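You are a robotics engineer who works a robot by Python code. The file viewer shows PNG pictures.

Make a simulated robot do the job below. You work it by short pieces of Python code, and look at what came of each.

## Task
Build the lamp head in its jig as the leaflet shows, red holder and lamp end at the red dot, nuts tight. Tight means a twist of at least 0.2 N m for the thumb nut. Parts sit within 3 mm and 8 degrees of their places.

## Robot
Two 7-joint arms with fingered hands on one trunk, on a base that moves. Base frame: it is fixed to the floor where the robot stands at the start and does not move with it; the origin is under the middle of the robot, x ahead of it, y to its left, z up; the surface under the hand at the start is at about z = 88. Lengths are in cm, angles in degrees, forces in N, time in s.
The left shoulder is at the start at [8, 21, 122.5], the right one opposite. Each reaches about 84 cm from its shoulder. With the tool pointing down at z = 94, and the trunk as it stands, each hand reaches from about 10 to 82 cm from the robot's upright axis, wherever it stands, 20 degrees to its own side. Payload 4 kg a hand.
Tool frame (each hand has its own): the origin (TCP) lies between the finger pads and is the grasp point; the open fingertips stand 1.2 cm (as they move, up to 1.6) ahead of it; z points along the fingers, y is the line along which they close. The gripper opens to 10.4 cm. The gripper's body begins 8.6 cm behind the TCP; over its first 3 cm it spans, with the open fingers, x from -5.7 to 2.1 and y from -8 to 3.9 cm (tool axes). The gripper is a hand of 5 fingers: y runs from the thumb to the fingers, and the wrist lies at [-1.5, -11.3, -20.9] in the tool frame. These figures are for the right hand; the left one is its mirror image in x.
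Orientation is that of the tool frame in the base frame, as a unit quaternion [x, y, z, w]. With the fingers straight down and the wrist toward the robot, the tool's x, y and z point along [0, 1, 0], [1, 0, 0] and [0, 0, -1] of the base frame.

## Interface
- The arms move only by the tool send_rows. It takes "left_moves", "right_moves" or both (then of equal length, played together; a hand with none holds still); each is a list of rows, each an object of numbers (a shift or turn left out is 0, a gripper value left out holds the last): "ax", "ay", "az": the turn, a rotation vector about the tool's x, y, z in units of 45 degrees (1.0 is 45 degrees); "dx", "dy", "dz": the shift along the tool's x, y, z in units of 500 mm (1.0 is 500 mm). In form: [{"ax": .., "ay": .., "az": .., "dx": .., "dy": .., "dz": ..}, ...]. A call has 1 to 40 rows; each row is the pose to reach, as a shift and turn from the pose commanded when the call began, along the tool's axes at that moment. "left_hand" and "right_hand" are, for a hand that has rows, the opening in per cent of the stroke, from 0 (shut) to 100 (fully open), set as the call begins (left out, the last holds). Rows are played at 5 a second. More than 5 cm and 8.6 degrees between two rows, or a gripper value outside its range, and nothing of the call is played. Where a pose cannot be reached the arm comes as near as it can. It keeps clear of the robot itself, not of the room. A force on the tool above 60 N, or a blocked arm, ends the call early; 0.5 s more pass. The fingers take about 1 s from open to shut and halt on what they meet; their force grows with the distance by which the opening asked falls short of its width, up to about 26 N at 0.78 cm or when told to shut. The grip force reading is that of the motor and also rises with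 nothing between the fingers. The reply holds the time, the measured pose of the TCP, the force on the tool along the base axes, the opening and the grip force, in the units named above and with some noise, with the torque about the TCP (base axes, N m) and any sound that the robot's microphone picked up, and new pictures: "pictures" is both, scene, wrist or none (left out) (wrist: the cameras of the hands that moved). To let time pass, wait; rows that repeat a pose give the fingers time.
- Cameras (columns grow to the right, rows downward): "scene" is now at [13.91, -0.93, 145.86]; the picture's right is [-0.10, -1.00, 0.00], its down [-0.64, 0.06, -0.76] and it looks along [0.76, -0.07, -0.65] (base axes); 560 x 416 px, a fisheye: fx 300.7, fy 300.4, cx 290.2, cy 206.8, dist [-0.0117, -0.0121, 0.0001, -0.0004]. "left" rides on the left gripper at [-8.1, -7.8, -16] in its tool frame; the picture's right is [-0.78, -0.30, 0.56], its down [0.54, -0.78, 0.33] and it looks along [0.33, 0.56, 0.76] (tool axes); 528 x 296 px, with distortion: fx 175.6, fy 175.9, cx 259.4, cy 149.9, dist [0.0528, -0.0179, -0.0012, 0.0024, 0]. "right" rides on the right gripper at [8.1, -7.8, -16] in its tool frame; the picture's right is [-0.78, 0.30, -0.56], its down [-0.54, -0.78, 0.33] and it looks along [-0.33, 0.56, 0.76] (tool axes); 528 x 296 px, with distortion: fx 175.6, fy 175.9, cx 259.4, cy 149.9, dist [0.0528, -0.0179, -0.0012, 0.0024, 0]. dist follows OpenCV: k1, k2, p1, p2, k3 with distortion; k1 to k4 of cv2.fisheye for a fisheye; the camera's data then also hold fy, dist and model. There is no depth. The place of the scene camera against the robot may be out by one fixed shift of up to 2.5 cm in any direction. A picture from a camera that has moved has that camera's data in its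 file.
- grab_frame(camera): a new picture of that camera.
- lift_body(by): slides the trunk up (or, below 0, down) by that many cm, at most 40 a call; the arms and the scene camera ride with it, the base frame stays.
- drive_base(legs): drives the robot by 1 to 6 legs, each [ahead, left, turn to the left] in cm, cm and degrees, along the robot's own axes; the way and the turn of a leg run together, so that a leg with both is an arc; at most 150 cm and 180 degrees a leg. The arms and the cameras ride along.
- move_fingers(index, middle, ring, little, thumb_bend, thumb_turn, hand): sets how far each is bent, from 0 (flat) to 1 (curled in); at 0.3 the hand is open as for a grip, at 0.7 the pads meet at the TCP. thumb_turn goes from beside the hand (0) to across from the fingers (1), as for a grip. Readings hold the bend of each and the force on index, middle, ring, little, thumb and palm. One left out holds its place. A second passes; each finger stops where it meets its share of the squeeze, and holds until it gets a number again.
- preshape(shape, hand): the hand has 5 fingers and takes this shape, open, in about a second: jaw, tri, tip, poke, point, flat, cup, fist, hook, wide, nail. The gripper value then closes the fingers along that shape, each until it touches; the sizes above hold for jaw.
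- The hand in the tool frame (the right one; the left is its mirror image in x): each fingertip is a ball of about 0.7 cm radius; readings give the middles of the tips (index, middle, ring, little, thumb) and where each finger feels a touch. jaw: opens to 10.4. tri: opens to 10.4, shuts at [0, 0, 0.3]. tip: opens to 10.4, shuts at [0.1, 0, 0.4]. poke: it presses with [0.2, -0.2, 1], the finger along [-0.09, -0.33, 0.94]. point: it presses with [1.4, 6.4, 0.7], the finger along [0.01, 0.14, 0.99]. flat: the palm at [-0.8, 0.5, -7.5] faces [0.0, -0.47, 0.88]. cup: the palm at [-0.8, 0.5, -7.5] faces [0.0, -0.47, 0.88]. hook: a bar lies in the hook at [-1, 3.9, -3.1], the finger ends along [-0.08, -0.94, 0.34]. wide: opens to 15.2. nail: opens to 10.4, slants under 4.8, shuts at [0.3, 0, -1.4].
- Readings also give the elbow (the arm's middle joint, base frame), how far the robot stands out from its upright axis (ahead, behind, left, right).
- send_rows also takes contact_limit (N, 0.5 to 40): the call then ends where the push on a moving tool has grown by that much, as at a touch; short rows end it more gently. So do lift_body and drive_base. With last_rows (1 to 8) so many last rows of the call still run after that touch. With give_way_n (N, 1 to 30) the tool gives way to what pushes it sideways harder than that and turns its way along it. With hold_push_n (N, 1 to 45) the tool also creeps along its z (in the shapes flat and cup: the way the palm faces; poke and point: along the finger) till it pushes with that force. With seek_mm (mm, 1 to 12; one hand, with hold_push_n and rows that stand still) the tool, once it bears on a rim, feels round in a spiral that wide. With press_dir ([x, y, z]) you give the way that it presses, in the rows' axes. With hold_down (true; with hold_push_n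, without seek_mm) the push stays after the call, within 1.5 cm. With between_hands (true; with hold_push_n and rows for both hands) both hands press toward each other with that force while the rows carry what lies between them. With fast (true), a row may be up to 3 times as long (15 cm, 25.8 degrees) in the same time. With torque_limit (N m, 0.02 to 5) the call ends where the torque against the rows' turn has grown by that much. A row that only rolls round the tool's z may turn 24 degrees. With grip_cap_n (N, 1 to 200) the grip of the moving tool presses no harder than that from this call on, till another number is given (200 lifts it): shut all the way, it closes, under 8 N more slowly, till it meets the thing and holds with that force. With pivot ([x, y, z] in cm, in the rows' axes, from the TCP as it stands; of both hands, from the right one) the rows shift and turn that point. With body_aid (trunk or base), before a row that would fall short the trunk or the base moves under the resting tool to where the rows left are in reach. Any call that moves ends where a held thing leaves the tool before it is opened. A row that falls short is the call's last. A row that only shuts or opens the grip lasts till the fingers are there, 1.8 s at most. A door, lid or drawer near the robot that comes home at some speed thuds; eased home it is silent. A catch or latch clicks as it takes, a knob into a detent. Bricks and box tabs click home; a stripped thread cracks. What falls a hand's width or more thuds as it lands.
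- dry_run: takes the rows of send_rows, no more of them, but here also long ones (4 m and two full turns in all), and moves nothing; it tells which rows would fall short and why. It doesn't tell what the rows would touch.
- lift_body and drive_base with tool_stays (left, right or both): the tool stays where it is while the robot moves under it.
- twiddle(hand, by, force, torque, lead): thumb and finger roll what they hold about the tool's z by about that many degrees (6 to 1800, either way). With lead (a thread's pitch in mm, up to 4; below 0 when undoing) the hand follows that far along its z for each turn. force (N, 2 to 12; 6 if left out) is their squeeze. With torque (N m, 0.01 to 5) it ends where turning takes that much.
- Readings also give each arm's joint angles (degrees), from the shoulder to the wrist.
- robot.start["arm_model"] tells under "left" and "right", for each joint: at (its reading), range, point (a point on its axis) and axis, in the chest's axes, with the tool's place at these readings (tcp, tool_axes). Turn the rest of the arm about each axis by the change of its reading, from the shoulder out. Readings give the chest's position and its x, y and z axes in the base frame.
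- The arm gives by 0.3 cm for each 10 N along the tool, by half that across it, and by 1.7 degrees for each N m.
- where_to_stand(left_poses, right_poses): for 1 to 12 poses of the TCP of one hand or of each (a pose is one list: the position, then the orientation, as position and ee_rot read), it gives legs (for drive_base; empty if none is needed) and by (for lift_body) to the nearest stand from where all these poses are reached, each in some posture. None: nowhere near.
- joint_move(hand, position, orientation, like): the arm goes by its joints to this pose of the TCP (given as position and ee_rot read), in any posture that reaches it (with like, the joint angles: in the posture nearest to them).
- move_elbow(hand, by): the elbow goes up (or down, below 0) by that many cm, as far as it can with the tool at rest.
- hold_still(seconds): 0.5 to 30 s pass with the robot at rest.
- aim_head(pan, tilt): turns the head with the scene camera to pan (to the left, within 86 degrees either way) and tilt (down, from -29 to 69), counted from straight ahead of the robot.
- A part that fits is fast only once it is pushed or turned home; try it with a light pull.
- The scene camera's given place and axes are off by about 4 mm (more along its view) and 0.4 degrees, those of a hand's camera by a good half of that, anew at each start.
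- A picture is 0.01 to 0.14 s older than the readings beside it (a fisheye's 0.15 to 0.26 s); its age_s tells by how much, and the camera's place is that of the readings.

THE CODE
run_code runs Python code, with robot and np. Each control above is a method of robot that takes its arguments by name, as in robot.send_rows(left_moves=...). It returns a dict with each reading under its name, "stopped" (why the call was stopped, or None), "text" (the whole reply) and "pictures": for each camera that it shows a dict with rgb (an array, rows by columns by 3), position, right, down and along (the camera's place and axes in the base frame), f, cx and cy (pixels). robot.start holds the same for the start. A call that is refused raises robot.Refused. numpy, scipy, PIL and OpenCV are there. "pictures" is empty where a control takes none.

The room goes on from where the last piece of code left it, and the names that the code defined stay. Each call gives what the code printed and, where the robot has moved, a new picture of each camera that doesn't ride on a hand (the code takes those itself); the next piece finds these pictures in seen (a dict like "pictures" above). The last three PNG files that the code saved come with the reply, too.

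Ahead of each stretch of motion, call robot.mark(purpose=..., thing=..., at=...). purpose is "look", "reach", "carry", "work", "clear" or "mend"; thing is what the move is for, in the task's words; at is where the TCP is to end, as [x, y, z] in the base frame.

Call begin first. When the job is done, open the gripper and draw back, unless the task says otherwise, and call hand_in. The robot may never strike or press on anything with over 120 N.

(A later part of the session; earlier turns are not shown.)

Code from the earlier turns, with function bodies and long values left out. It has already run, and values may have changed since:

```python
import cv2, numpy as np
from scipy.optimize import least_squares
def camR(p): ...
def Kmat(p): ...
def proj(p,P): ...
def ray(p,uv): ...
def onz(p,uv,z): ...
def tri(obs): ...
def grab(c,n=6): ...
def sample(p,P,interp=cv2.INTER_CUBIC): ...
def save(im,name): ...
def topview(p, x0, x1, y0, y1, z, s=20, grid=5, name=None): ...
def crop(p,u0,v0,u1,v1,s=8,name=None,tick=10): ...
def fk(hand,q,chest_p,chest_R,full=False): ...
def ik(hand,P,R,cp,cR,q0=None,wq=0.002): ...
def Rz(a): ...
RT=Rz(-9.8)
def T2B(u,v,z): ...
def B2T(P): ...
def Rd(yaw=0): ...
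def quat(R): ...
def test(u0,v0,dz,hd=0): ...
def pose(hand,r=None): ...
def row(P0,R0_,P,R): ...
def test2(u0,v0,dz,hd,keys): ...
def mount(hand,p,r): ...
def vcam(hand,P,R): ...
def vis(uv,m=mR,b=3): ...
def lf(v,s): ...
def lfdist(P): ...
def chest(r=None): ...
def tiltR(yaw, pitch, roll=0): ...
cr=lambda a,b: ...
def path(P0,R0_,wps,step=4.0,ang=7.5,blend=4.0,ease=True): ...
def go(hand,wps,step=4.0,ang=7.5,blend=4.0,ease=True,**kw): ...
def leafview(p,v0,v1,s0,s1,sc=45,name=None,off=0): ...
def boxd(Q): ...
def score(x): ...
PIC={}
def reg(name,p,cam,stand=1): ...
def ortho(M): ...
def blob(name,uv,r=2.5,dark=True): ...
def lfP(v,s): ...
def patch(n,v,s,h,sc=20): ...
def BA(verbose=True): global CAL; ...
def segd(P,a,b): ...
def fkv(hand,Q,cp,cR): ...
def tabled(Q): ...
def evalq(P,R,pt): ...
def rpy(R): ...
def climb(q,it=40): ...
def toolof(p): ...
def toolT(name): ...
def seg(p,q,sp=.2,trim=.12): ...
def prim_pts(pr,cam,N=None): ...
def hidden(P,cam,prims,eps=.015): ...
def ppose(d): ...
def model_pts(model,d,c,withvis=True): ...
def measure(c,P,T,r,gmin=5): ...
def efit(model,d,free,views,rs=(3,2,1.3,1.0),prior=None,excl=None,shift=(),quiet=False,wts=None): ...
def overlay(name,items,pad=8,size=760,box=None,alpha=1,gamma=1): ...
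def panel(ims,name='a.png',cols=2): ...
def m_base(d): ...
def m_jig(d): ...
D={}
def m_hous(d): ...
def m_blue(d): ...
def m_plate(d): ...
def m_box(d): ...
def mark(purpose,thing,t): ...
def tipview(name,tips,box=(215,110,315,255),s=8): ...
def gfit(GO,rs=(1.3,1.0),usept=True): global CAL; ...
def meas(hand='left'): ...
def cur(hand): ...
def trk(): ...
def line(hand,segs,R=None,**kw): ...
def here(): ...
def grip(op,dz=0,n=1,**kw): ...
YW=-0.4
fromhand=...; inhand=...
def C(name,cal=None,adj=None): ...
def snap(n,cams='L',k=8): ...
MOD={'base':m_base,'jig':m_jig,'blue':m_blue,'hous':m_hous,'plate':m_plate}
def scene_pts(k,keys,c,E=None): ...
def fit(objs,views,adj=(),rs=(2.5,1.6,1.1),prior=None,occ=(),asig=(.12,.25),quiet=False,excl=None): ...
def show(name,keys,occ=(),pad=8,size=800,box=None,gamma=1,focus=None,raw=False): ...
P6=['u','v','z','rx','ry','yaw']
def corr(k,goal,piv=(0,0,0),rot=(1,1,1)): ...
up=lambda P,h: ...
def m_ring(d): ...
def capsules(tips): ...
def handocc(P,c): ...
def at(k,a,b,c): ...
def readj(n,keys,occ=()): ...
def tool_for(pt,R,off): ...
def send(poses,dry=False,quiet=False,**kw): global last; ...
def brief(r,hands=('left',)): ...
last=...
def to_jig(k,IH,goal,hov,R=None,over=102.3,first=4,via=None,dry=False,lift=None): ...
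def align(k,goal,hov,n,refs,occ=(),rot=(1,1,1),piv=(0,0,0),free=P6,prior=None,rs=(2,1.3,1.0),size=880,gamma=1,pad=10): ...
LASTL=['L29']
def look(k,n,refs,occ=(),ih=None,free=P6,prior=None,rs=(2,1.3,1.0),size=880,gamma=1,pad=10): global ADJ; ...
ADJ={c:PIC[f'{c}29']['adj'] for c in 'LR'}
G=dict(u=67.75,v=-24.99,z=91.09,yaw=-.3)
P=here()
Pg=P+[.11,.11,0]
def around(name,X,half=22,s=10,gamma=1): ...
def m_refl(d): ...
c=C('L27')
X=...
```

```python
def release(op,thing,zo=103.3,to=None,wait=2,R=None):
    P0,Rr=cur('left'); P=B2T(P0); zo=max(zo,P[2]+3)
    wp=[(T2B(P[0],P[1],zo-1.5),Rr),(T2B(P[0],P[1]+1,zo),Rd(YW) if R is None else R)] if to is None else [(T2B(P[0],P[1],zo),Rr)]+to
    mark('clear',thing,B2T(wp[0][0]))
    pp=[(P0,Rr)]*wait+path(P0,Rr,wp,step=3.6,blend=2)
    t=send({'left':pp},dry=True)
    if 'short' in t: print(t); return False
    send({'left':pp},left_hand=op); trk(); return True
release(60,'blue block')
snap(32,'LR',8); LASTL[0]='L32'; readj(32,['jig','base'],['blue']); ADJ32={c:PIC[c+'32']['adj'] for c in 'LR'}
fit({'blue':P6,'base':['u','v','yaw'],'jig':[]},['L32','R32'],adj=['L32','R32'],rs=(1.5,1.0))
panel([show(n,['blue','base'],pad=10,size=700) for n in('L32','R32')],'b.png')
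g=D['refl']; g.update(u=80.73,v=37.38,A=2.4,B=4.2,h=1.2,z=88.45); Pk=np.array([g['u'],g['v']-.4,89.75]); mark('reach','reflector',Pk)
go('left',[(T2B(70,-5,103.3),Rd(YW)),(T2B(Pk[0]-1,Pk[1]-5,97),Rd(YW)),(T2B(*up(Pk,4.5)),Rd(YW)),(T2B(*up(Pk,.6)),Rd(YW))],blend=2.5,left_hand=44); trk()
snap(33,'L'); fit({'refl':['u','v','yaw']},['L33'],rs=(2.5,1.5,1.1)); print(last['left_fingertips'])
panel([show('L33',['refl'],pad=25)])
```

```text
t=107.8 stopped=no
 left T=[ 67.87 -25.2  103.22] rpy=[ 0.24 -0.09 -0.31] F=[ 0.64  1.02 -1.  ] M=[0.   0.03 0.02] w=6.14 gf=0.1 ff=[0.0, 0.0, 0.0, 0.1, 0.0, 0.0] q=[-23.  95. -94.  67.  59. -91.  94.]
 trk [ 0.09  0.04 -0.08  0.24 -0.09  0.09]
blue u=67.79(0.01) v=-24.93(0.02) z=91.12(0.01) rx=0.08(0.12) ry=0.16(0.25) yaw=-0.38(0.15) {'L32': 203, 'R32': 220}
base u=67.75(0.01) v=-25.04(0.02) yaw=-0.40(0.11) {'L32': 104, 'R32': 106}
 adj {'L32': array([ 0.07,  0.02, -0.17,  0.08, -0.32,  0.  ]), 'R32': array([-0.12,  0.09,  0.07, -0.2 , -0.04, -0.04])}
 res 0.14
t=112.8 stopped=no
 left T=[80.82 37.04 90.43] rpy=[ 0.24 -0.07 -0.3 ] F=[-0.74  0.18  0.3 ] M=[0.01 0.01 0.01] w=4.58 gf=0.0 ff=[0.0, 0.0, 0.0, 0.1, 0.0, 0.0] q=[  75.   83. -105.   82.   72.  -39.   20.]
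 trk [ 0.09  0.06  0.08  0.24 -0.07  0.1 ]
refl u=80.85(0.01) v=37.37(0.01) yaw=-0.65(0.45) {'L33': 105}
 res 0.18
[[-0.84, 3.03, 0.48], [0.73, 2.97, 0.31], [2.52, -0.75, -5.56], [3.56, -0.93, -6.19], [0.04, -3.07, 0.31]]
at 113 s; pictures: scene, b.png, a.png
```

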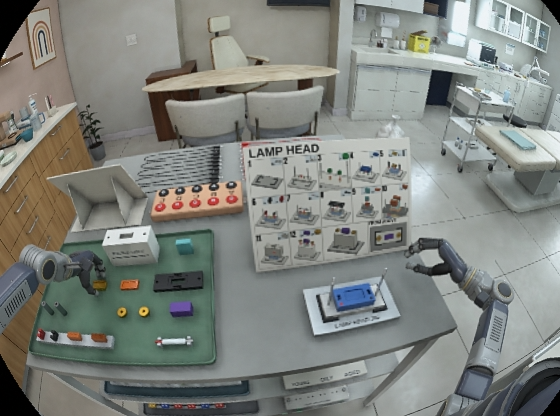

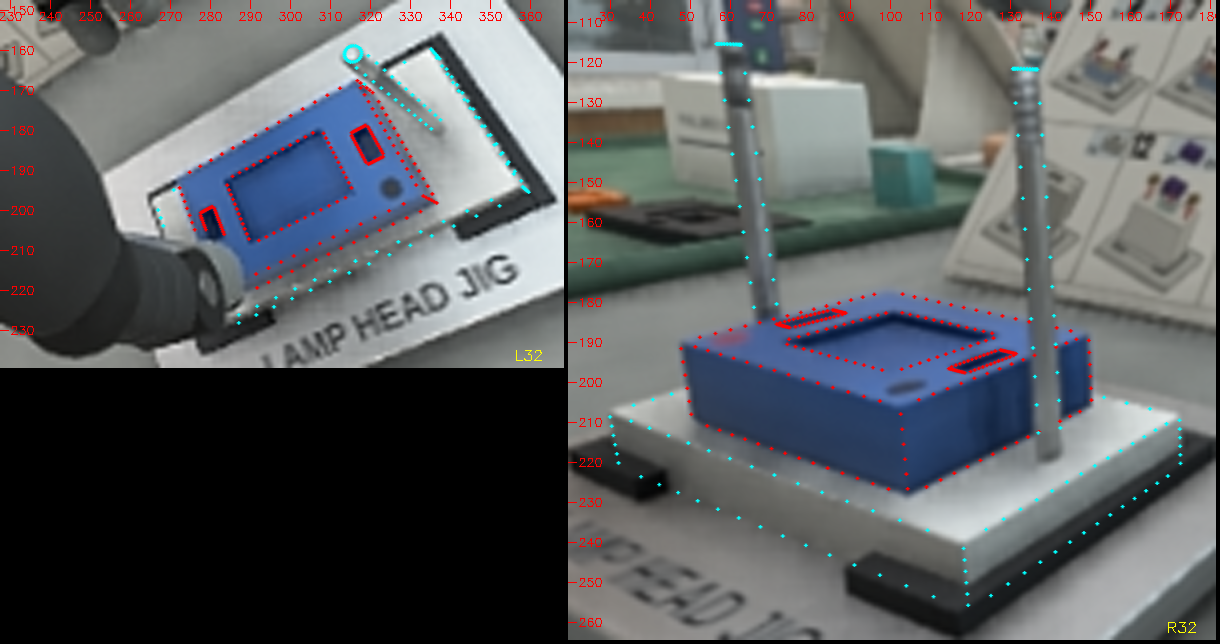

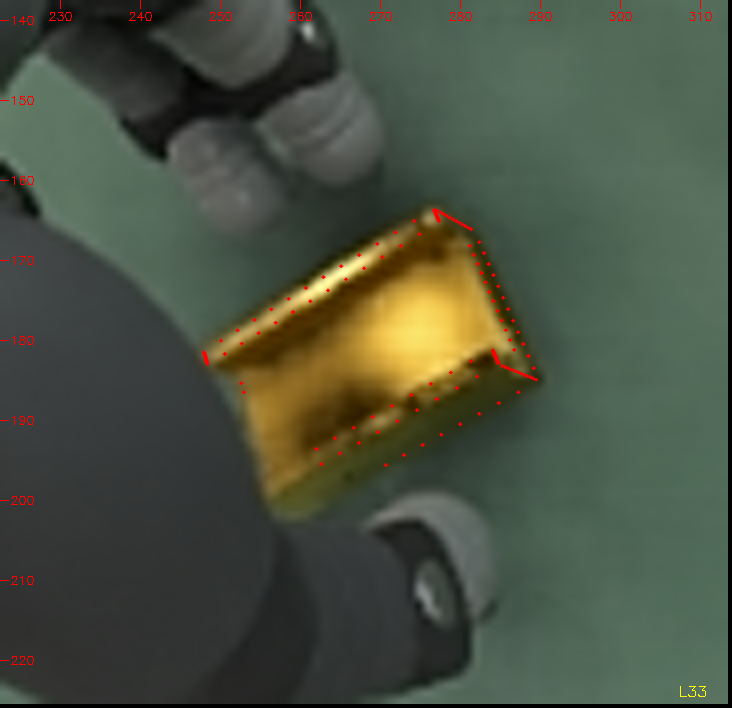

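```python
P=here(); line('left',[(P+[0,0,-.68],.25)])
grip(0,n=6,grip_cap_n=9); snap(34,'L')
fit({'refl':['u','v','yaw']},['L34'],rs=(2.5,1.5,1.1)); IH=inhand(D['refl'],'L34'); print(IH[0]); panel([show('L34',['refl'],pad=20,size=500)],'b.png')
gp=at('blue',0,0,2.18); G=dict(u=gp[0],v=gp[1],z=gp[2]-.3,yaw=D['blue']['yaw']); print(G)
mark('carry','reflector',tool_for(gp-[0,0,.3],Rd(YW),IH[0]))
if to_jig('refl',IH,gp,.55,first=3,via=[(T2B(76,28,97),Rd(YW))]):
    look('refl',35,['jig','base','blue'],ih=IH,rs=(2.5,1.6,1.1),pad=15); print(' off',np.array([D['refl'][p]-G.get(p,0) for p in P6]))
```

```text
t=113.7 stopped=no
 left T=[80.69 36.99 89.7 ] rpy=[ 0.1  -0.02 -0.39] F=[ 0.79 -0.47 -0.8 ] M=[ 0.01  0.02 -0.01] w=4.58 gf=0.0 ff=[0.1, 0.0, 0.1, 0.0, 0.0, 0.0] q=[  75.   82. -105.   81.   71.  -38.   20.]
 trk [-0.04  0.01  0.03  0.1  -0.02  0.01]
t=115.9 stopped=no
 left T=[80.7  37.   89.71] rpy=[ 0.12 -0.06 -0.38] F=[-0.68  0.39  0.  ] M=[-0.01 -0.   -0.01] w=2.17 gf=8.8 ff=[3.9, 3.6, 0.1, 0.0, 7.8, 0.0] q=[  75.   82. -105.   81.   71.  -38.   20.]
 left_mean force: [0.01, -0.02, 0.22] | left_touch: [[-0.94, 1.07, 0.38], [0.89, 1.07, 0.4], -, -, [-0.1, -1.44, 0.26]]
 tips [[-0.88, 1.49, 0.36], [0.93, 1.56, 0.45], [2.48, -0.75, -6.28], [3.58, -0.73, -6.96], [0.04, -2.0, 0.24]]
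refl u=80.76(0.03) v=37.33(0.02) yaw=-2.21(0.91) {'L34': 54}
 res 0.24
[0.33 0.06 1.26]
{'u': np.float64(67.79360576419678), 'v': np.float64(-24.933105347922538), 'z': np.float64(93.00065676716228), 'yaw': -0.37747741631145776}
t=121.5 stopped=no
 left T=[ 67.82 -25.3   94.99] rpy=[ 0.14 -0.2  -0.38] F=[-0.23 -0.45  0.  ] M=[ 0.   -0.01 -0.03] w=2.16 gf=8.9 ff=[3.9, 3.5, 0.0, 0.1, 7.5, 0.1] q=[-24.  86. -98.  66.  52. -85.  98.]
 left_touch: [[-0.9, 1.05, 0.49], [0.92, 1.09, 0.45], -, -, [-0.07, -1.37, 0.32]]
 trk [ 0.09 -0.04 -0.12  0.14 -0.2   0.02]
refl u=68.12(0.03) v=-25.17(0.02) z=93.68(0.02) rx=-4.46(0.55) ry=-12.06(0.98) yaw=-2.93(0.61) {'L35': 58, 'R35': 53}
 res 0.15
 off [  0.32  -0.23   0.68  -4.46 -12.06  -2.55]
at 122 s; pictures: scene, b.png, a.png
```

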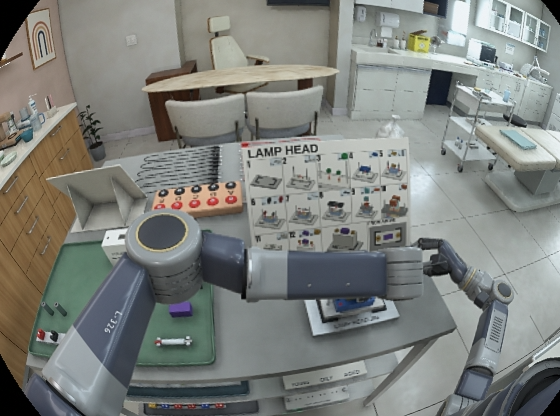

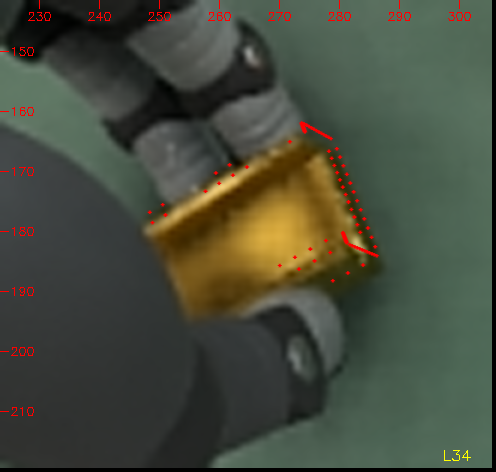

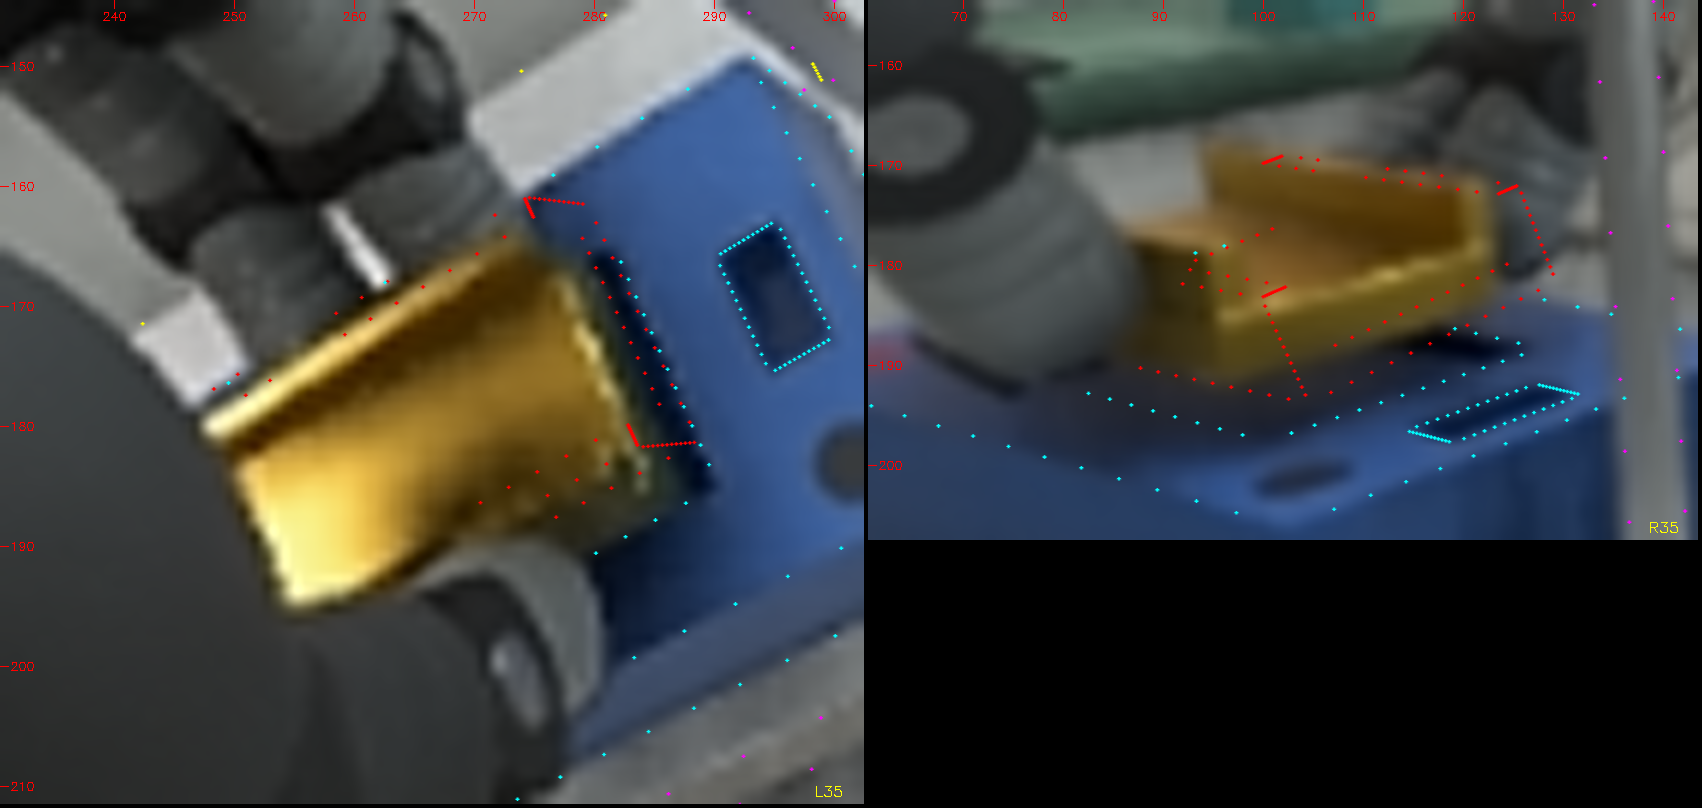

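```python
def pinit(k,obs,free=P6,prior=None):
    d=D[k]; x0=np.array([d.get(p,0) for p in free],float); prior=prior or {}
    def f(x):
        e=dict(d); e.update(zip(free,x)); o,R=ppose(e)
        return np.r_[np.concatenate([proj(C(n),o+R@np.array(p,float))-uv for n,p,uv in obs]),(x-x0)/np.array([prior.get(p,20 if p in('rx','ry','yaw') else 5) for p in free])]
    s=least_squares(f,x0); d.update(zip(free,map(float,s.x))); print('init',s.x,'res',np.abs(s.fun[:2*len(obs)]).max().round(2))
D['refl'].update(rx=0,ry=0,yaw=0)
pinit('refl',[('L35',(1.2,-2.1,1.2),(273.3,164)),('R35',(1.2,-2.1,1.2),(123,171.3)),('L35',(1.2,2.1,1.2),(247.3,179.5)),('R35',(1.2,2.1,1.2),(93.7,167.5)),('R35',(-1.2,-2.1,0),(96,190.7)),('L35',(-1.2,-2.1,0),(287,186)),('R35',(1.2,-2.1,0),(123.5,183.3))])
fit({'refl':P6+['A','B','h','w','f']},['L35','R35'],occ=['blue','base'],rs=(1.3,1.0),prior={k:.06 for k in['A','B','h','w','f']})
panel([show(n,['refl','blue'],pad=10,focus=['refl'],size=880) for n in('L35','R35')]); print(' off',np.array([D['refl'][p]-G.get(p,0) for p in P6]))
```

```text
init [ 67.42 -25.04  94.09  -1.78   1.38  -0.58] res 2.64
refl u=67.52(0.03) v=-24.96(0.03) z=93.95(0.03) rx=-0.48(0.53) ry=1.74(0.86) yaw=-2.44(0.66) A=2.46(0.03) B=4.20(0.06) h=1.26(0.02) w=0.23(0.03) f=0.55(0.03) {'L35': 71, 'R35': 92}
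 res 0.15
 off [-0.27 -0.03  0.95 -0.48  1.74 -2.06]
at 122 s; pictures: a.png
```

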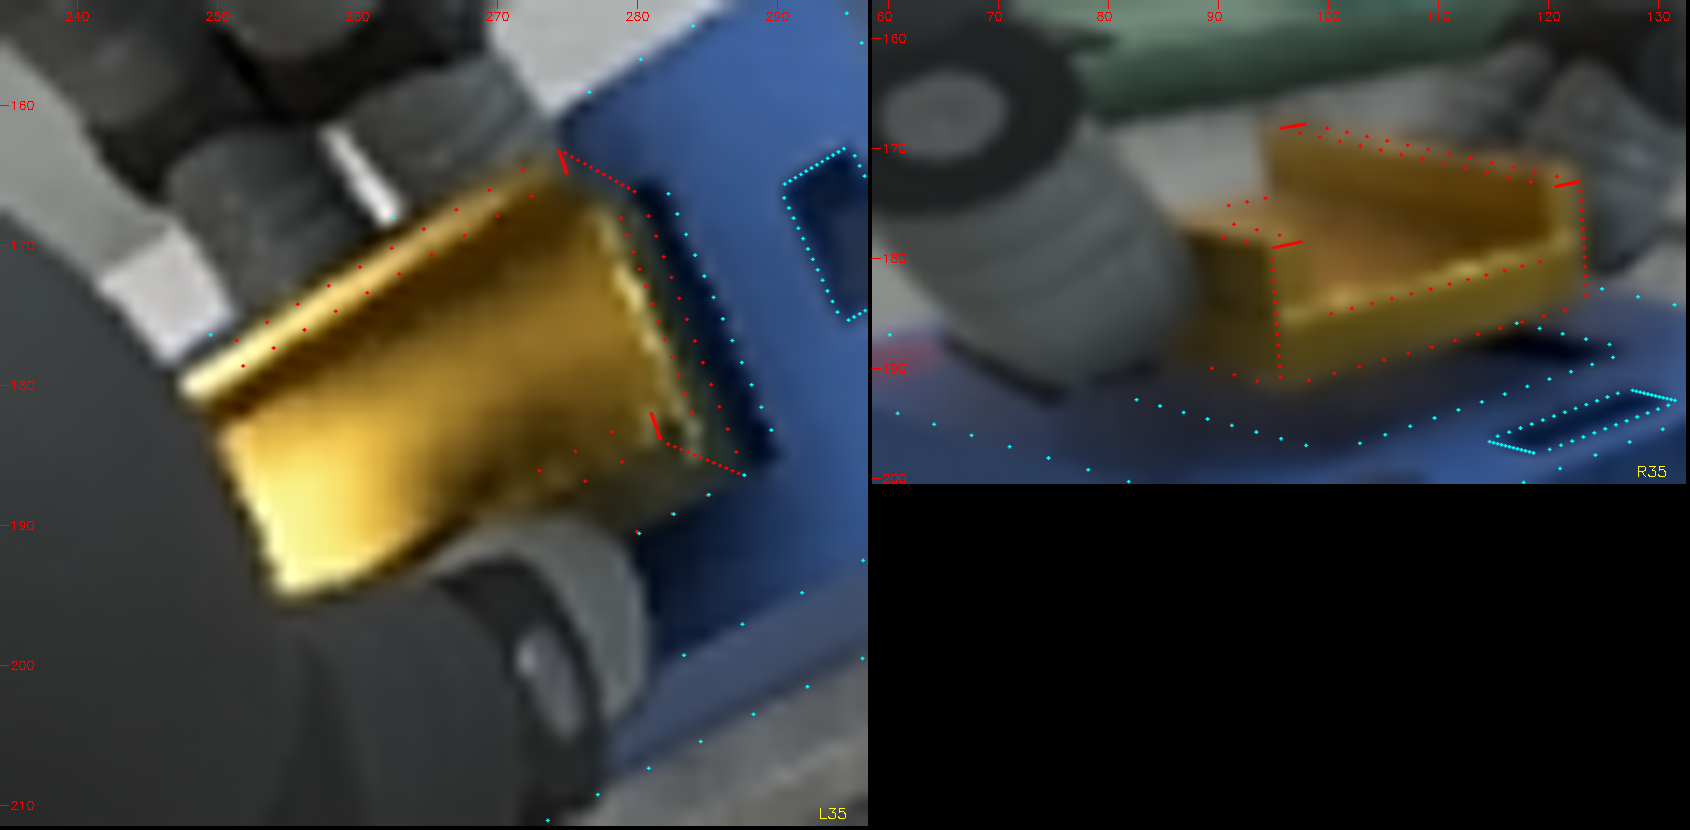

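```python
def capsules(tips):
    T=tips[4]; nail=T[2]<-.7; ty=T[1]
    if nail: ip=T+[0,-2.3,-.7]; mc=np.array([.2,-4.8,-6.]); o=[(T,ip,.78),(ip,mc,1.05)]
    else: ip=T+[0,-1.15+(-ty-2)*.12,-1.9]; mc=np.array([.3,ty*.3-3.3,-5.2]); o=[(T,ip,.85),(ip,mc,1.08)]
    o+=[(mc+[0,.3,-.6],np.array([.2,-2.8,-8.5]),1.5)]
    for i in(0,1):
        I=tips[i]
        if I[2]>-2.5:
            a=I+([0,1.3,-.9] if nail else [0,1.0,-1.2]); b=np.array([I[0],I[1]*.6+3.0,-3.2 if not nail else -3.8]); o+=[(I,a,.66),(a,b,.8),(b,np.array([I[0]-.1,3,-7.2]),1.0)]
    o+=[(np.array([.4,2.2,-8.3]),np.array([.5,-7,-14.5]),1.9),(np.array([3,2,-7.5]),np.array([3,-4,-12]),2.),(np.array([2.5,2.5,-4.5]),np.array([2.5,-.5,-5.2]),.9)]
    return o
def maskview(n,box,s,dist):
    c=C(n); U,V=np.meshgrid(np.arange(box[0],box[2]),np.arange(box[1],box[3])); d=ray(c,np.c_[U.ravel(),V.ravel()]); h=handocc(c['position']+d*dist,c).reshape(U.shape).astype(np.uint8)
    im=crop(c,*box,s); cs,_=cv2.findContours(cv2.resize(h,None,fx=s,fy=s,interpolation=0),cv2.RETR_LIST,cv2.CHAIN_APPROX_NONE); cv2.drawContours(im,cs,-1,(255,0,0),1); return im
panel([maskview('L35',(170,100,310,250),4,30),maskview('R35',(10,90,170,210),5,50),maskview('L30',(170,100,310,250),4,30),maskview('R30',(10,90,170,210),5,50)])
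```

```text
at 122 s; pictures: a.png
```

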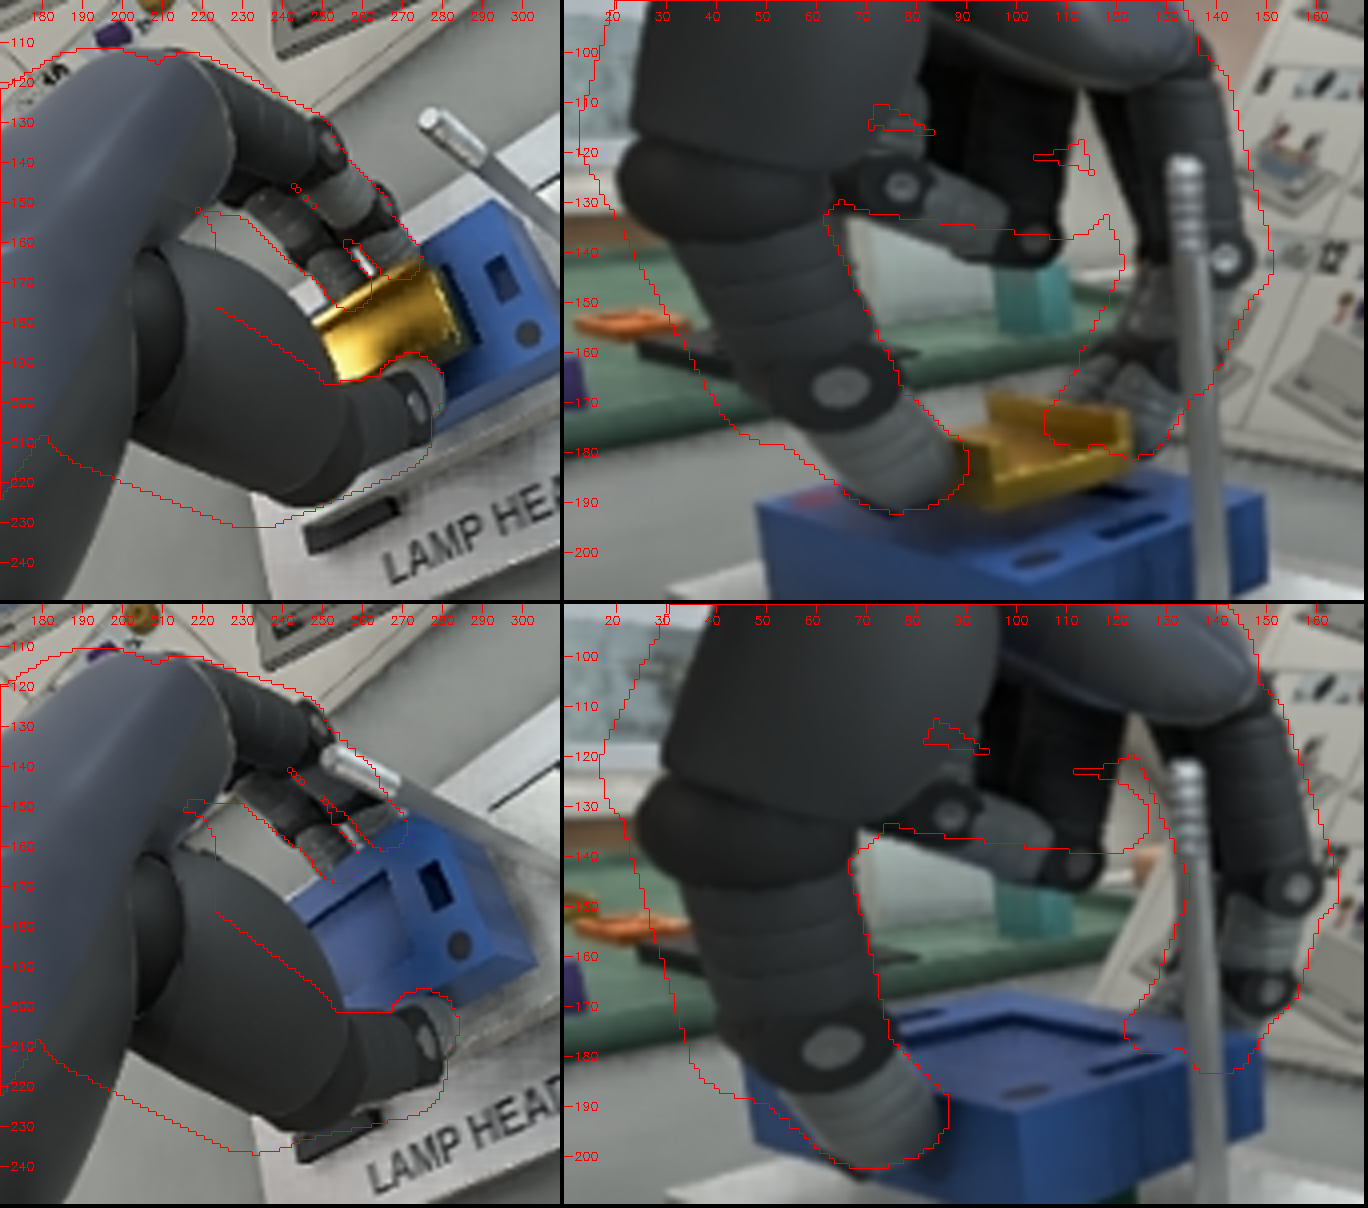

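```python
_caps=capsules
def capsules(tips): return _caps(tips)+[(np.array([0,tips[4][1]*.15-2.5,-5.9]),np.array([-.2,-1.9,-8.2]),1.45)]
D['refl'].update(v=D['refl']['v']+.08,u=D['refl']['u']-.03,yaw=-.5,B=4.15)
fit({'refl':P6+['A','B','h','w','f']},['L35','R35'],occ=['blue','base'],rs=(1.3,1.0),prior={k:.06 for k in['A','B','h','w','f']})
panel([show(n,['refl','blue'],pad=10,focus=['refl'],size=880) for n in('L35','R35')]); print(' off',np.array([D['refl'][p]-G.get(p,0) for p in P6]))
```

```text
refl u=67.54(0.03) v=-24.94(0.04) z=93.87(0.03) rx=-2.06(0.61) ry=0.56(0.86) yaw=-1.94(0.53) A=2.46(0.02) B=4.19(0.07) h=1.31(0.02) w=0.23(0.02) f=0.55(0.02) {'L35': 69, 'R35': 99}
 res 0.13
 off [-0.25 -0.01  0.87 -2.06  0.56 -1.57]
at 122 s; pictures: a.png
```

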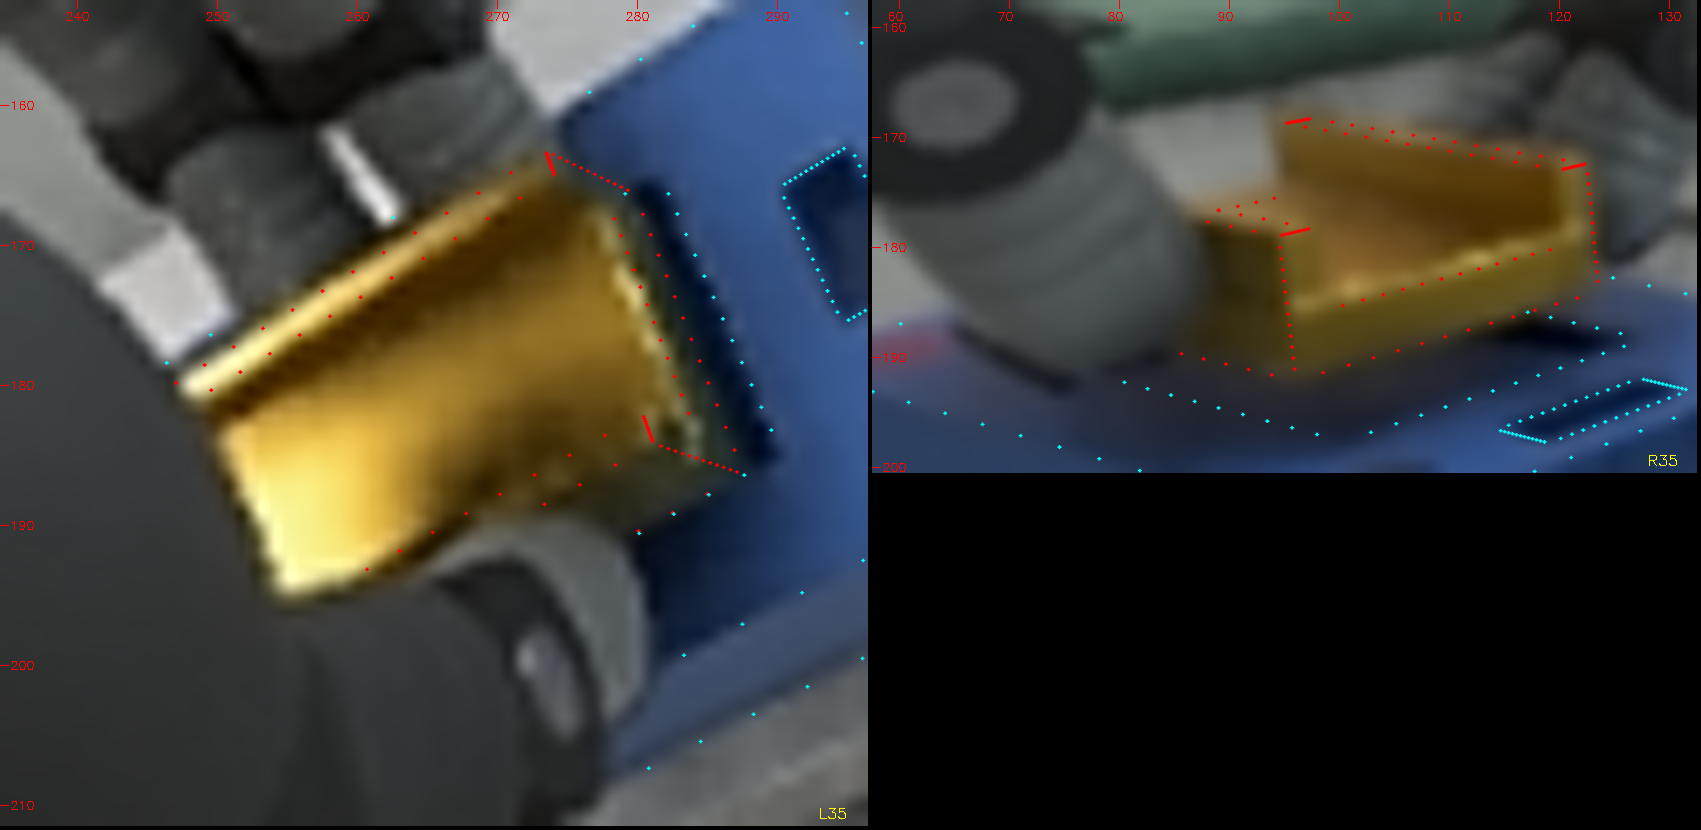

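```python
D['refl'].update(A=2.44,B=4.2,h=1.26,f=.55)
align('refl',G,.55,36,['jig','base','blue'],rot=(.6,0,.8),rs=(1.5,1.0),prior={'rx':1.5,'ry':1.5,'yaw':1})
```

```text
shift [ 0.25  0.01 -0.32] turn [ 1.23 -0.    1.25]
t=122.4 stopped=no
 left T=[ 67.98 -25.17  94.76] rpy=[ 1.25 -0.11  1.01] F=[ 0.46  0.28 -0.5 ] M=[ 0.01 -0.02 -0.03] w=2.16 gf=8.9 ff=[3.8, 3.5, 0.1, 0.1, 7.4, 0.0] q=[-25.  86. -98.  64.  52. -86.  98.]
 left_touch: [[-0.93, 1.1, 0.42], [0.9, 1.16, 0.43], -, -, [-0.15, -1.38, 0.27]]
 trk [-0.01  0.1  -0.03  0.02 -0.1   0.17]
refl u=67.86(0.02) v=-24.70(0.02) z=93.53(0.01) rx=-0.88(0.46) ry=-1.46(0.84) yaw=0.21(0.41) {'L36': 74, 'R36': 105}
 res 0.23
 off [ 0.07  0.23  0.53 -0.88 -1.46  0.59]
at 122 s; pictures: scene, a.png
```

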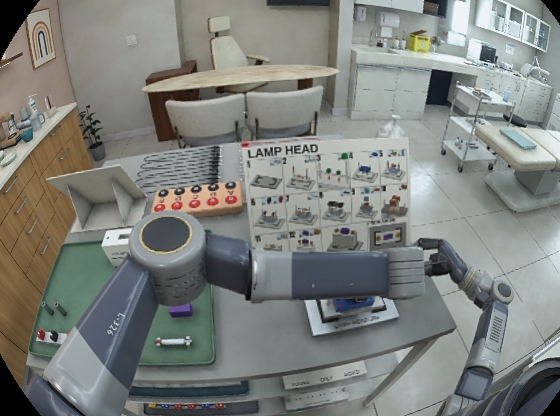

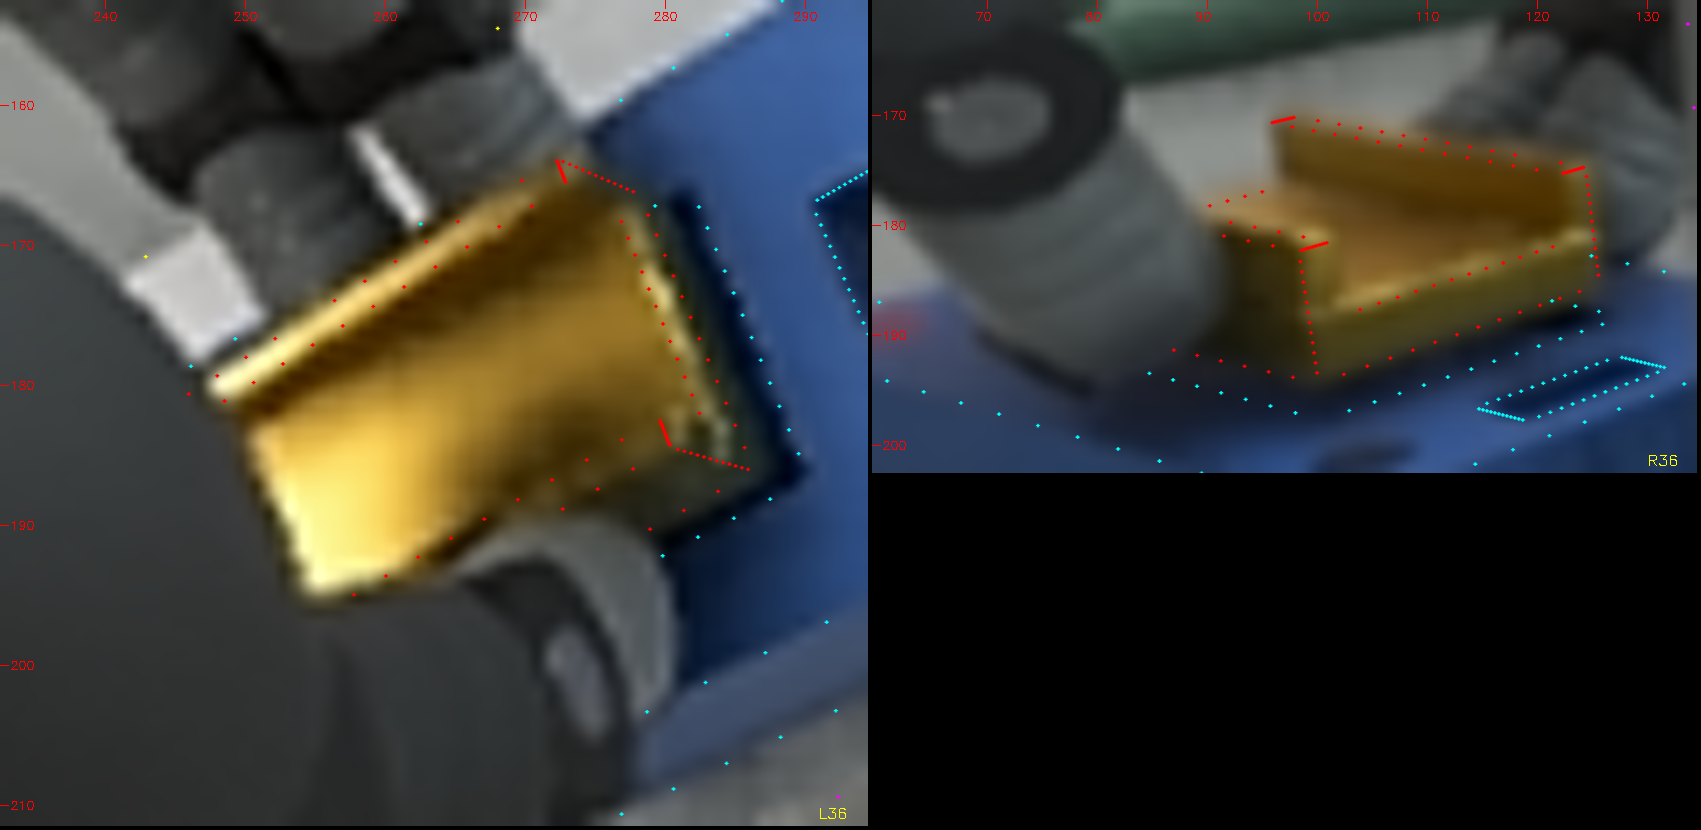

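```python
def toolT(name):
    p=PIC[name]; P,R=toolof(p); P=RT.T@P; R=RT.T@R
    if 'adj' in p and p['cam']=='left':
        a=C(name); b=C(name,adj=np.zeros(6)); dR=camR(a)@camR(b).T; P=a['position']+dR@(P-b['position']); R=dR@R
    return P,R
def look(k,n,refs,occ=(),ih=None,free=P6,prior=None,rs=(2,1.3,1.0),size=880,gamma=1,pad=10):
    global ADJ
    if ih is None: ih=inhand(D[k],LASTL[0])
    snap(n,'LR',10); D[k]=fromhand(D[k],ih,f'L{n}'); readj(n,refs,[k]+list(occ)); ADJ={c:PIC[f'{c}{n}']['adj'] for c in 'LR'}; LASTL[0]=f'L{n}'
    D[k]=fromhand(D[k],ih,f'L{n}'); print(' pred',np.array([D[k][p] for p in P6]))
    for c in 'LR': PIC[f'{c}{n}']['hand']=(*toolT(f'L{n}'),PIC[f'L{n}']['hand'][2])
    if free: fit({k:free},[f'L{n}',f'R{n}'],occ=list(refs)+list(occ),rs=rs,prior=prior)
    panel([show(f'{c}{n}',[k]+list(refs)[::-1],occ=occ,pad=pad,focus=[k],size=size,gamma=gamma) for c in 'LR'])
d35=dict(D['refl']); d35.update(u=67.54,v=-24.94,z=93.9,rx=-2.06,ry=.56,yaw=-1.94)
print(toolT('L35')[0],toolT('L36')[0],PIC['L35']['adj'],PIC['L36']['adj'],PIC['R35']['adj'],PIC['R36']['adj'])
D['refl']=fromhand(D['refl'],inhand(d35,'L35'),'L36'); print(' off',np.array([D['refl'][p]-G.get(p,0) for p in P6]))
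ims=[show(n,['refl','blue'],pad=10,focus=['refl'],size=700) for n in('L36','R36')]
fit({'refl':P6},['L36','R36'],occ=['blue','base'],rs=(1.0,1.0),prior={'rx':1.5,'ry':1.5,'yaw':1}); print(' off',np.array([D['refl'][p]-G.get(p,0) for p in P6]))
panel(ims+[show(n,['refl','blue'],pad=10,focus=['refl'],size=700) for n in('L36','R36')])
```

```text
[ 67.68 -25.29  95.28] [ 67.93 -25.24  94.94] [ 0.07 -0.05 -0.29 -0.21 -0.57  0.17] [ 0.12 -0.08 -0.19 -0.06 -0.5   0.  ] [-0.1   0.13  0.12 -0.18 -0.13  0.01] [-0.1   0.13  0.13 -0.22 -0.15  0.05]
 off [-0.01  0.06  0.57 -1.15  0.54 -0.15]
refl u=67.80(0.02) v=-24.88(0.02) z=93.58(0.02) rx=-0.62(0.42) ry=0.85(0.68) yaw=-1.29(0.42) {'L36': 85, 'R36': 94}
 res 0.17
 off [ 0.    0.05  0.57 -0.62  0.85 -0.91]
at 122 s; pictures: a.png
```

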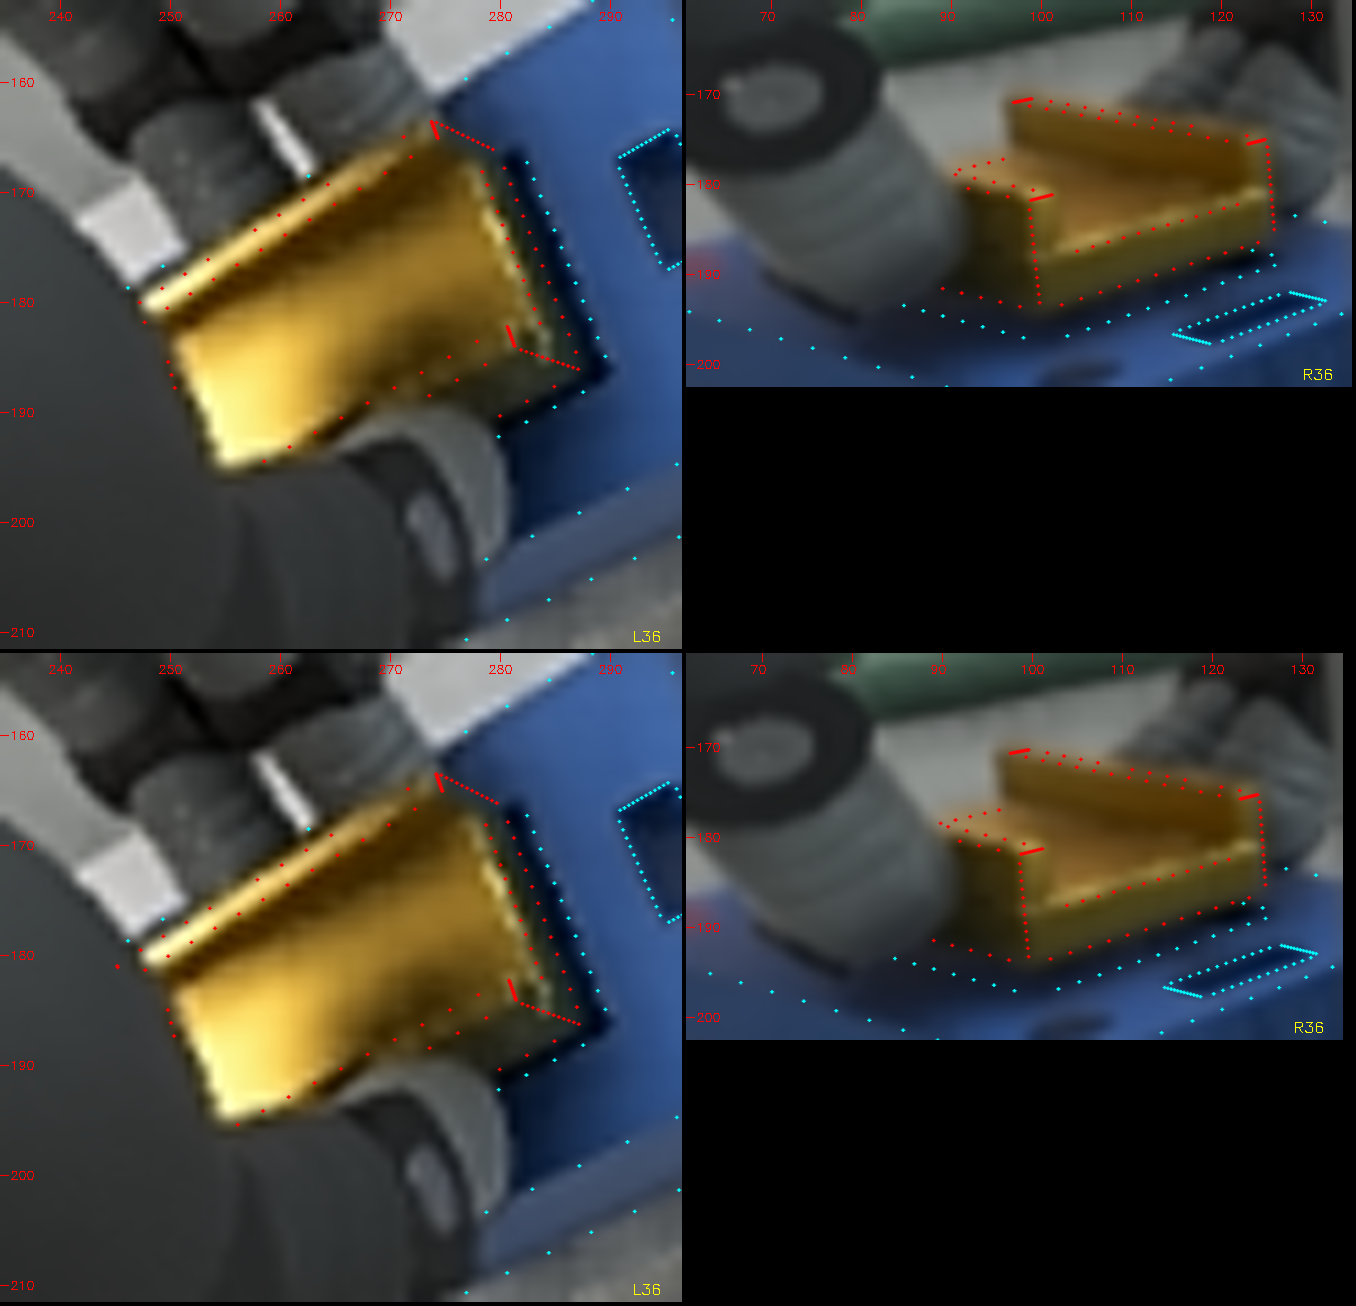

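```python
P=here(); Pg=P+[0,-.05,0]
line('left',[(up(Pg,-.1),.2),(up(Pg,-1.0),.08)],contact_limit=3)
look('refl',37,['jig','base','blue'],rs=(1.3,1.0),prior={'rx':2,'ry':2,'yaw':1}); print(' off',np.array([D['refl'][p]-G.get(p,0) for p in P6]))
```

```text
t=124.2 stopped=stopped in row 6 (left hand): the force on the tool changed by as much
 left T=[ 67.97 -25.33  94.58] rpy=[ 1.13 -0.06  1.11] F=[ 0.25 -0.26  0.2 ] M=[ 0.01  0.02 -0.01] w=2.16 gf=9.0 ff=[4.0, 3.6, 0.0, 0.1, 7.8, 0.0] q=[-25.  85. -98.  63.  52. -86.  98.]
 left_touch: [[-0.88, 1.07, 0.41], [0.87, 1.14, 0.4], -, -, [-0.15, -1.48, 0.3]]
 trk [-0.02 -0.    0.   -0.1  -0.05  0.26]
 pred [ 67.85 -25.02  93.36  -0.61   0.86  -1.33]
refl u=67.86(0.02) v=-25.01(0.02) z=93.34(0.02) rx=-0.70(0.41) ry=0.65(0.65) yaw=-1.18(0.41) {'L37': 78, 'R37': 93}
 res 0.18
 off [ 0.07 -0.08  0.34 -0.7   0.65 -0.8 ]
at 124 s; pictures: scene, a.png
```

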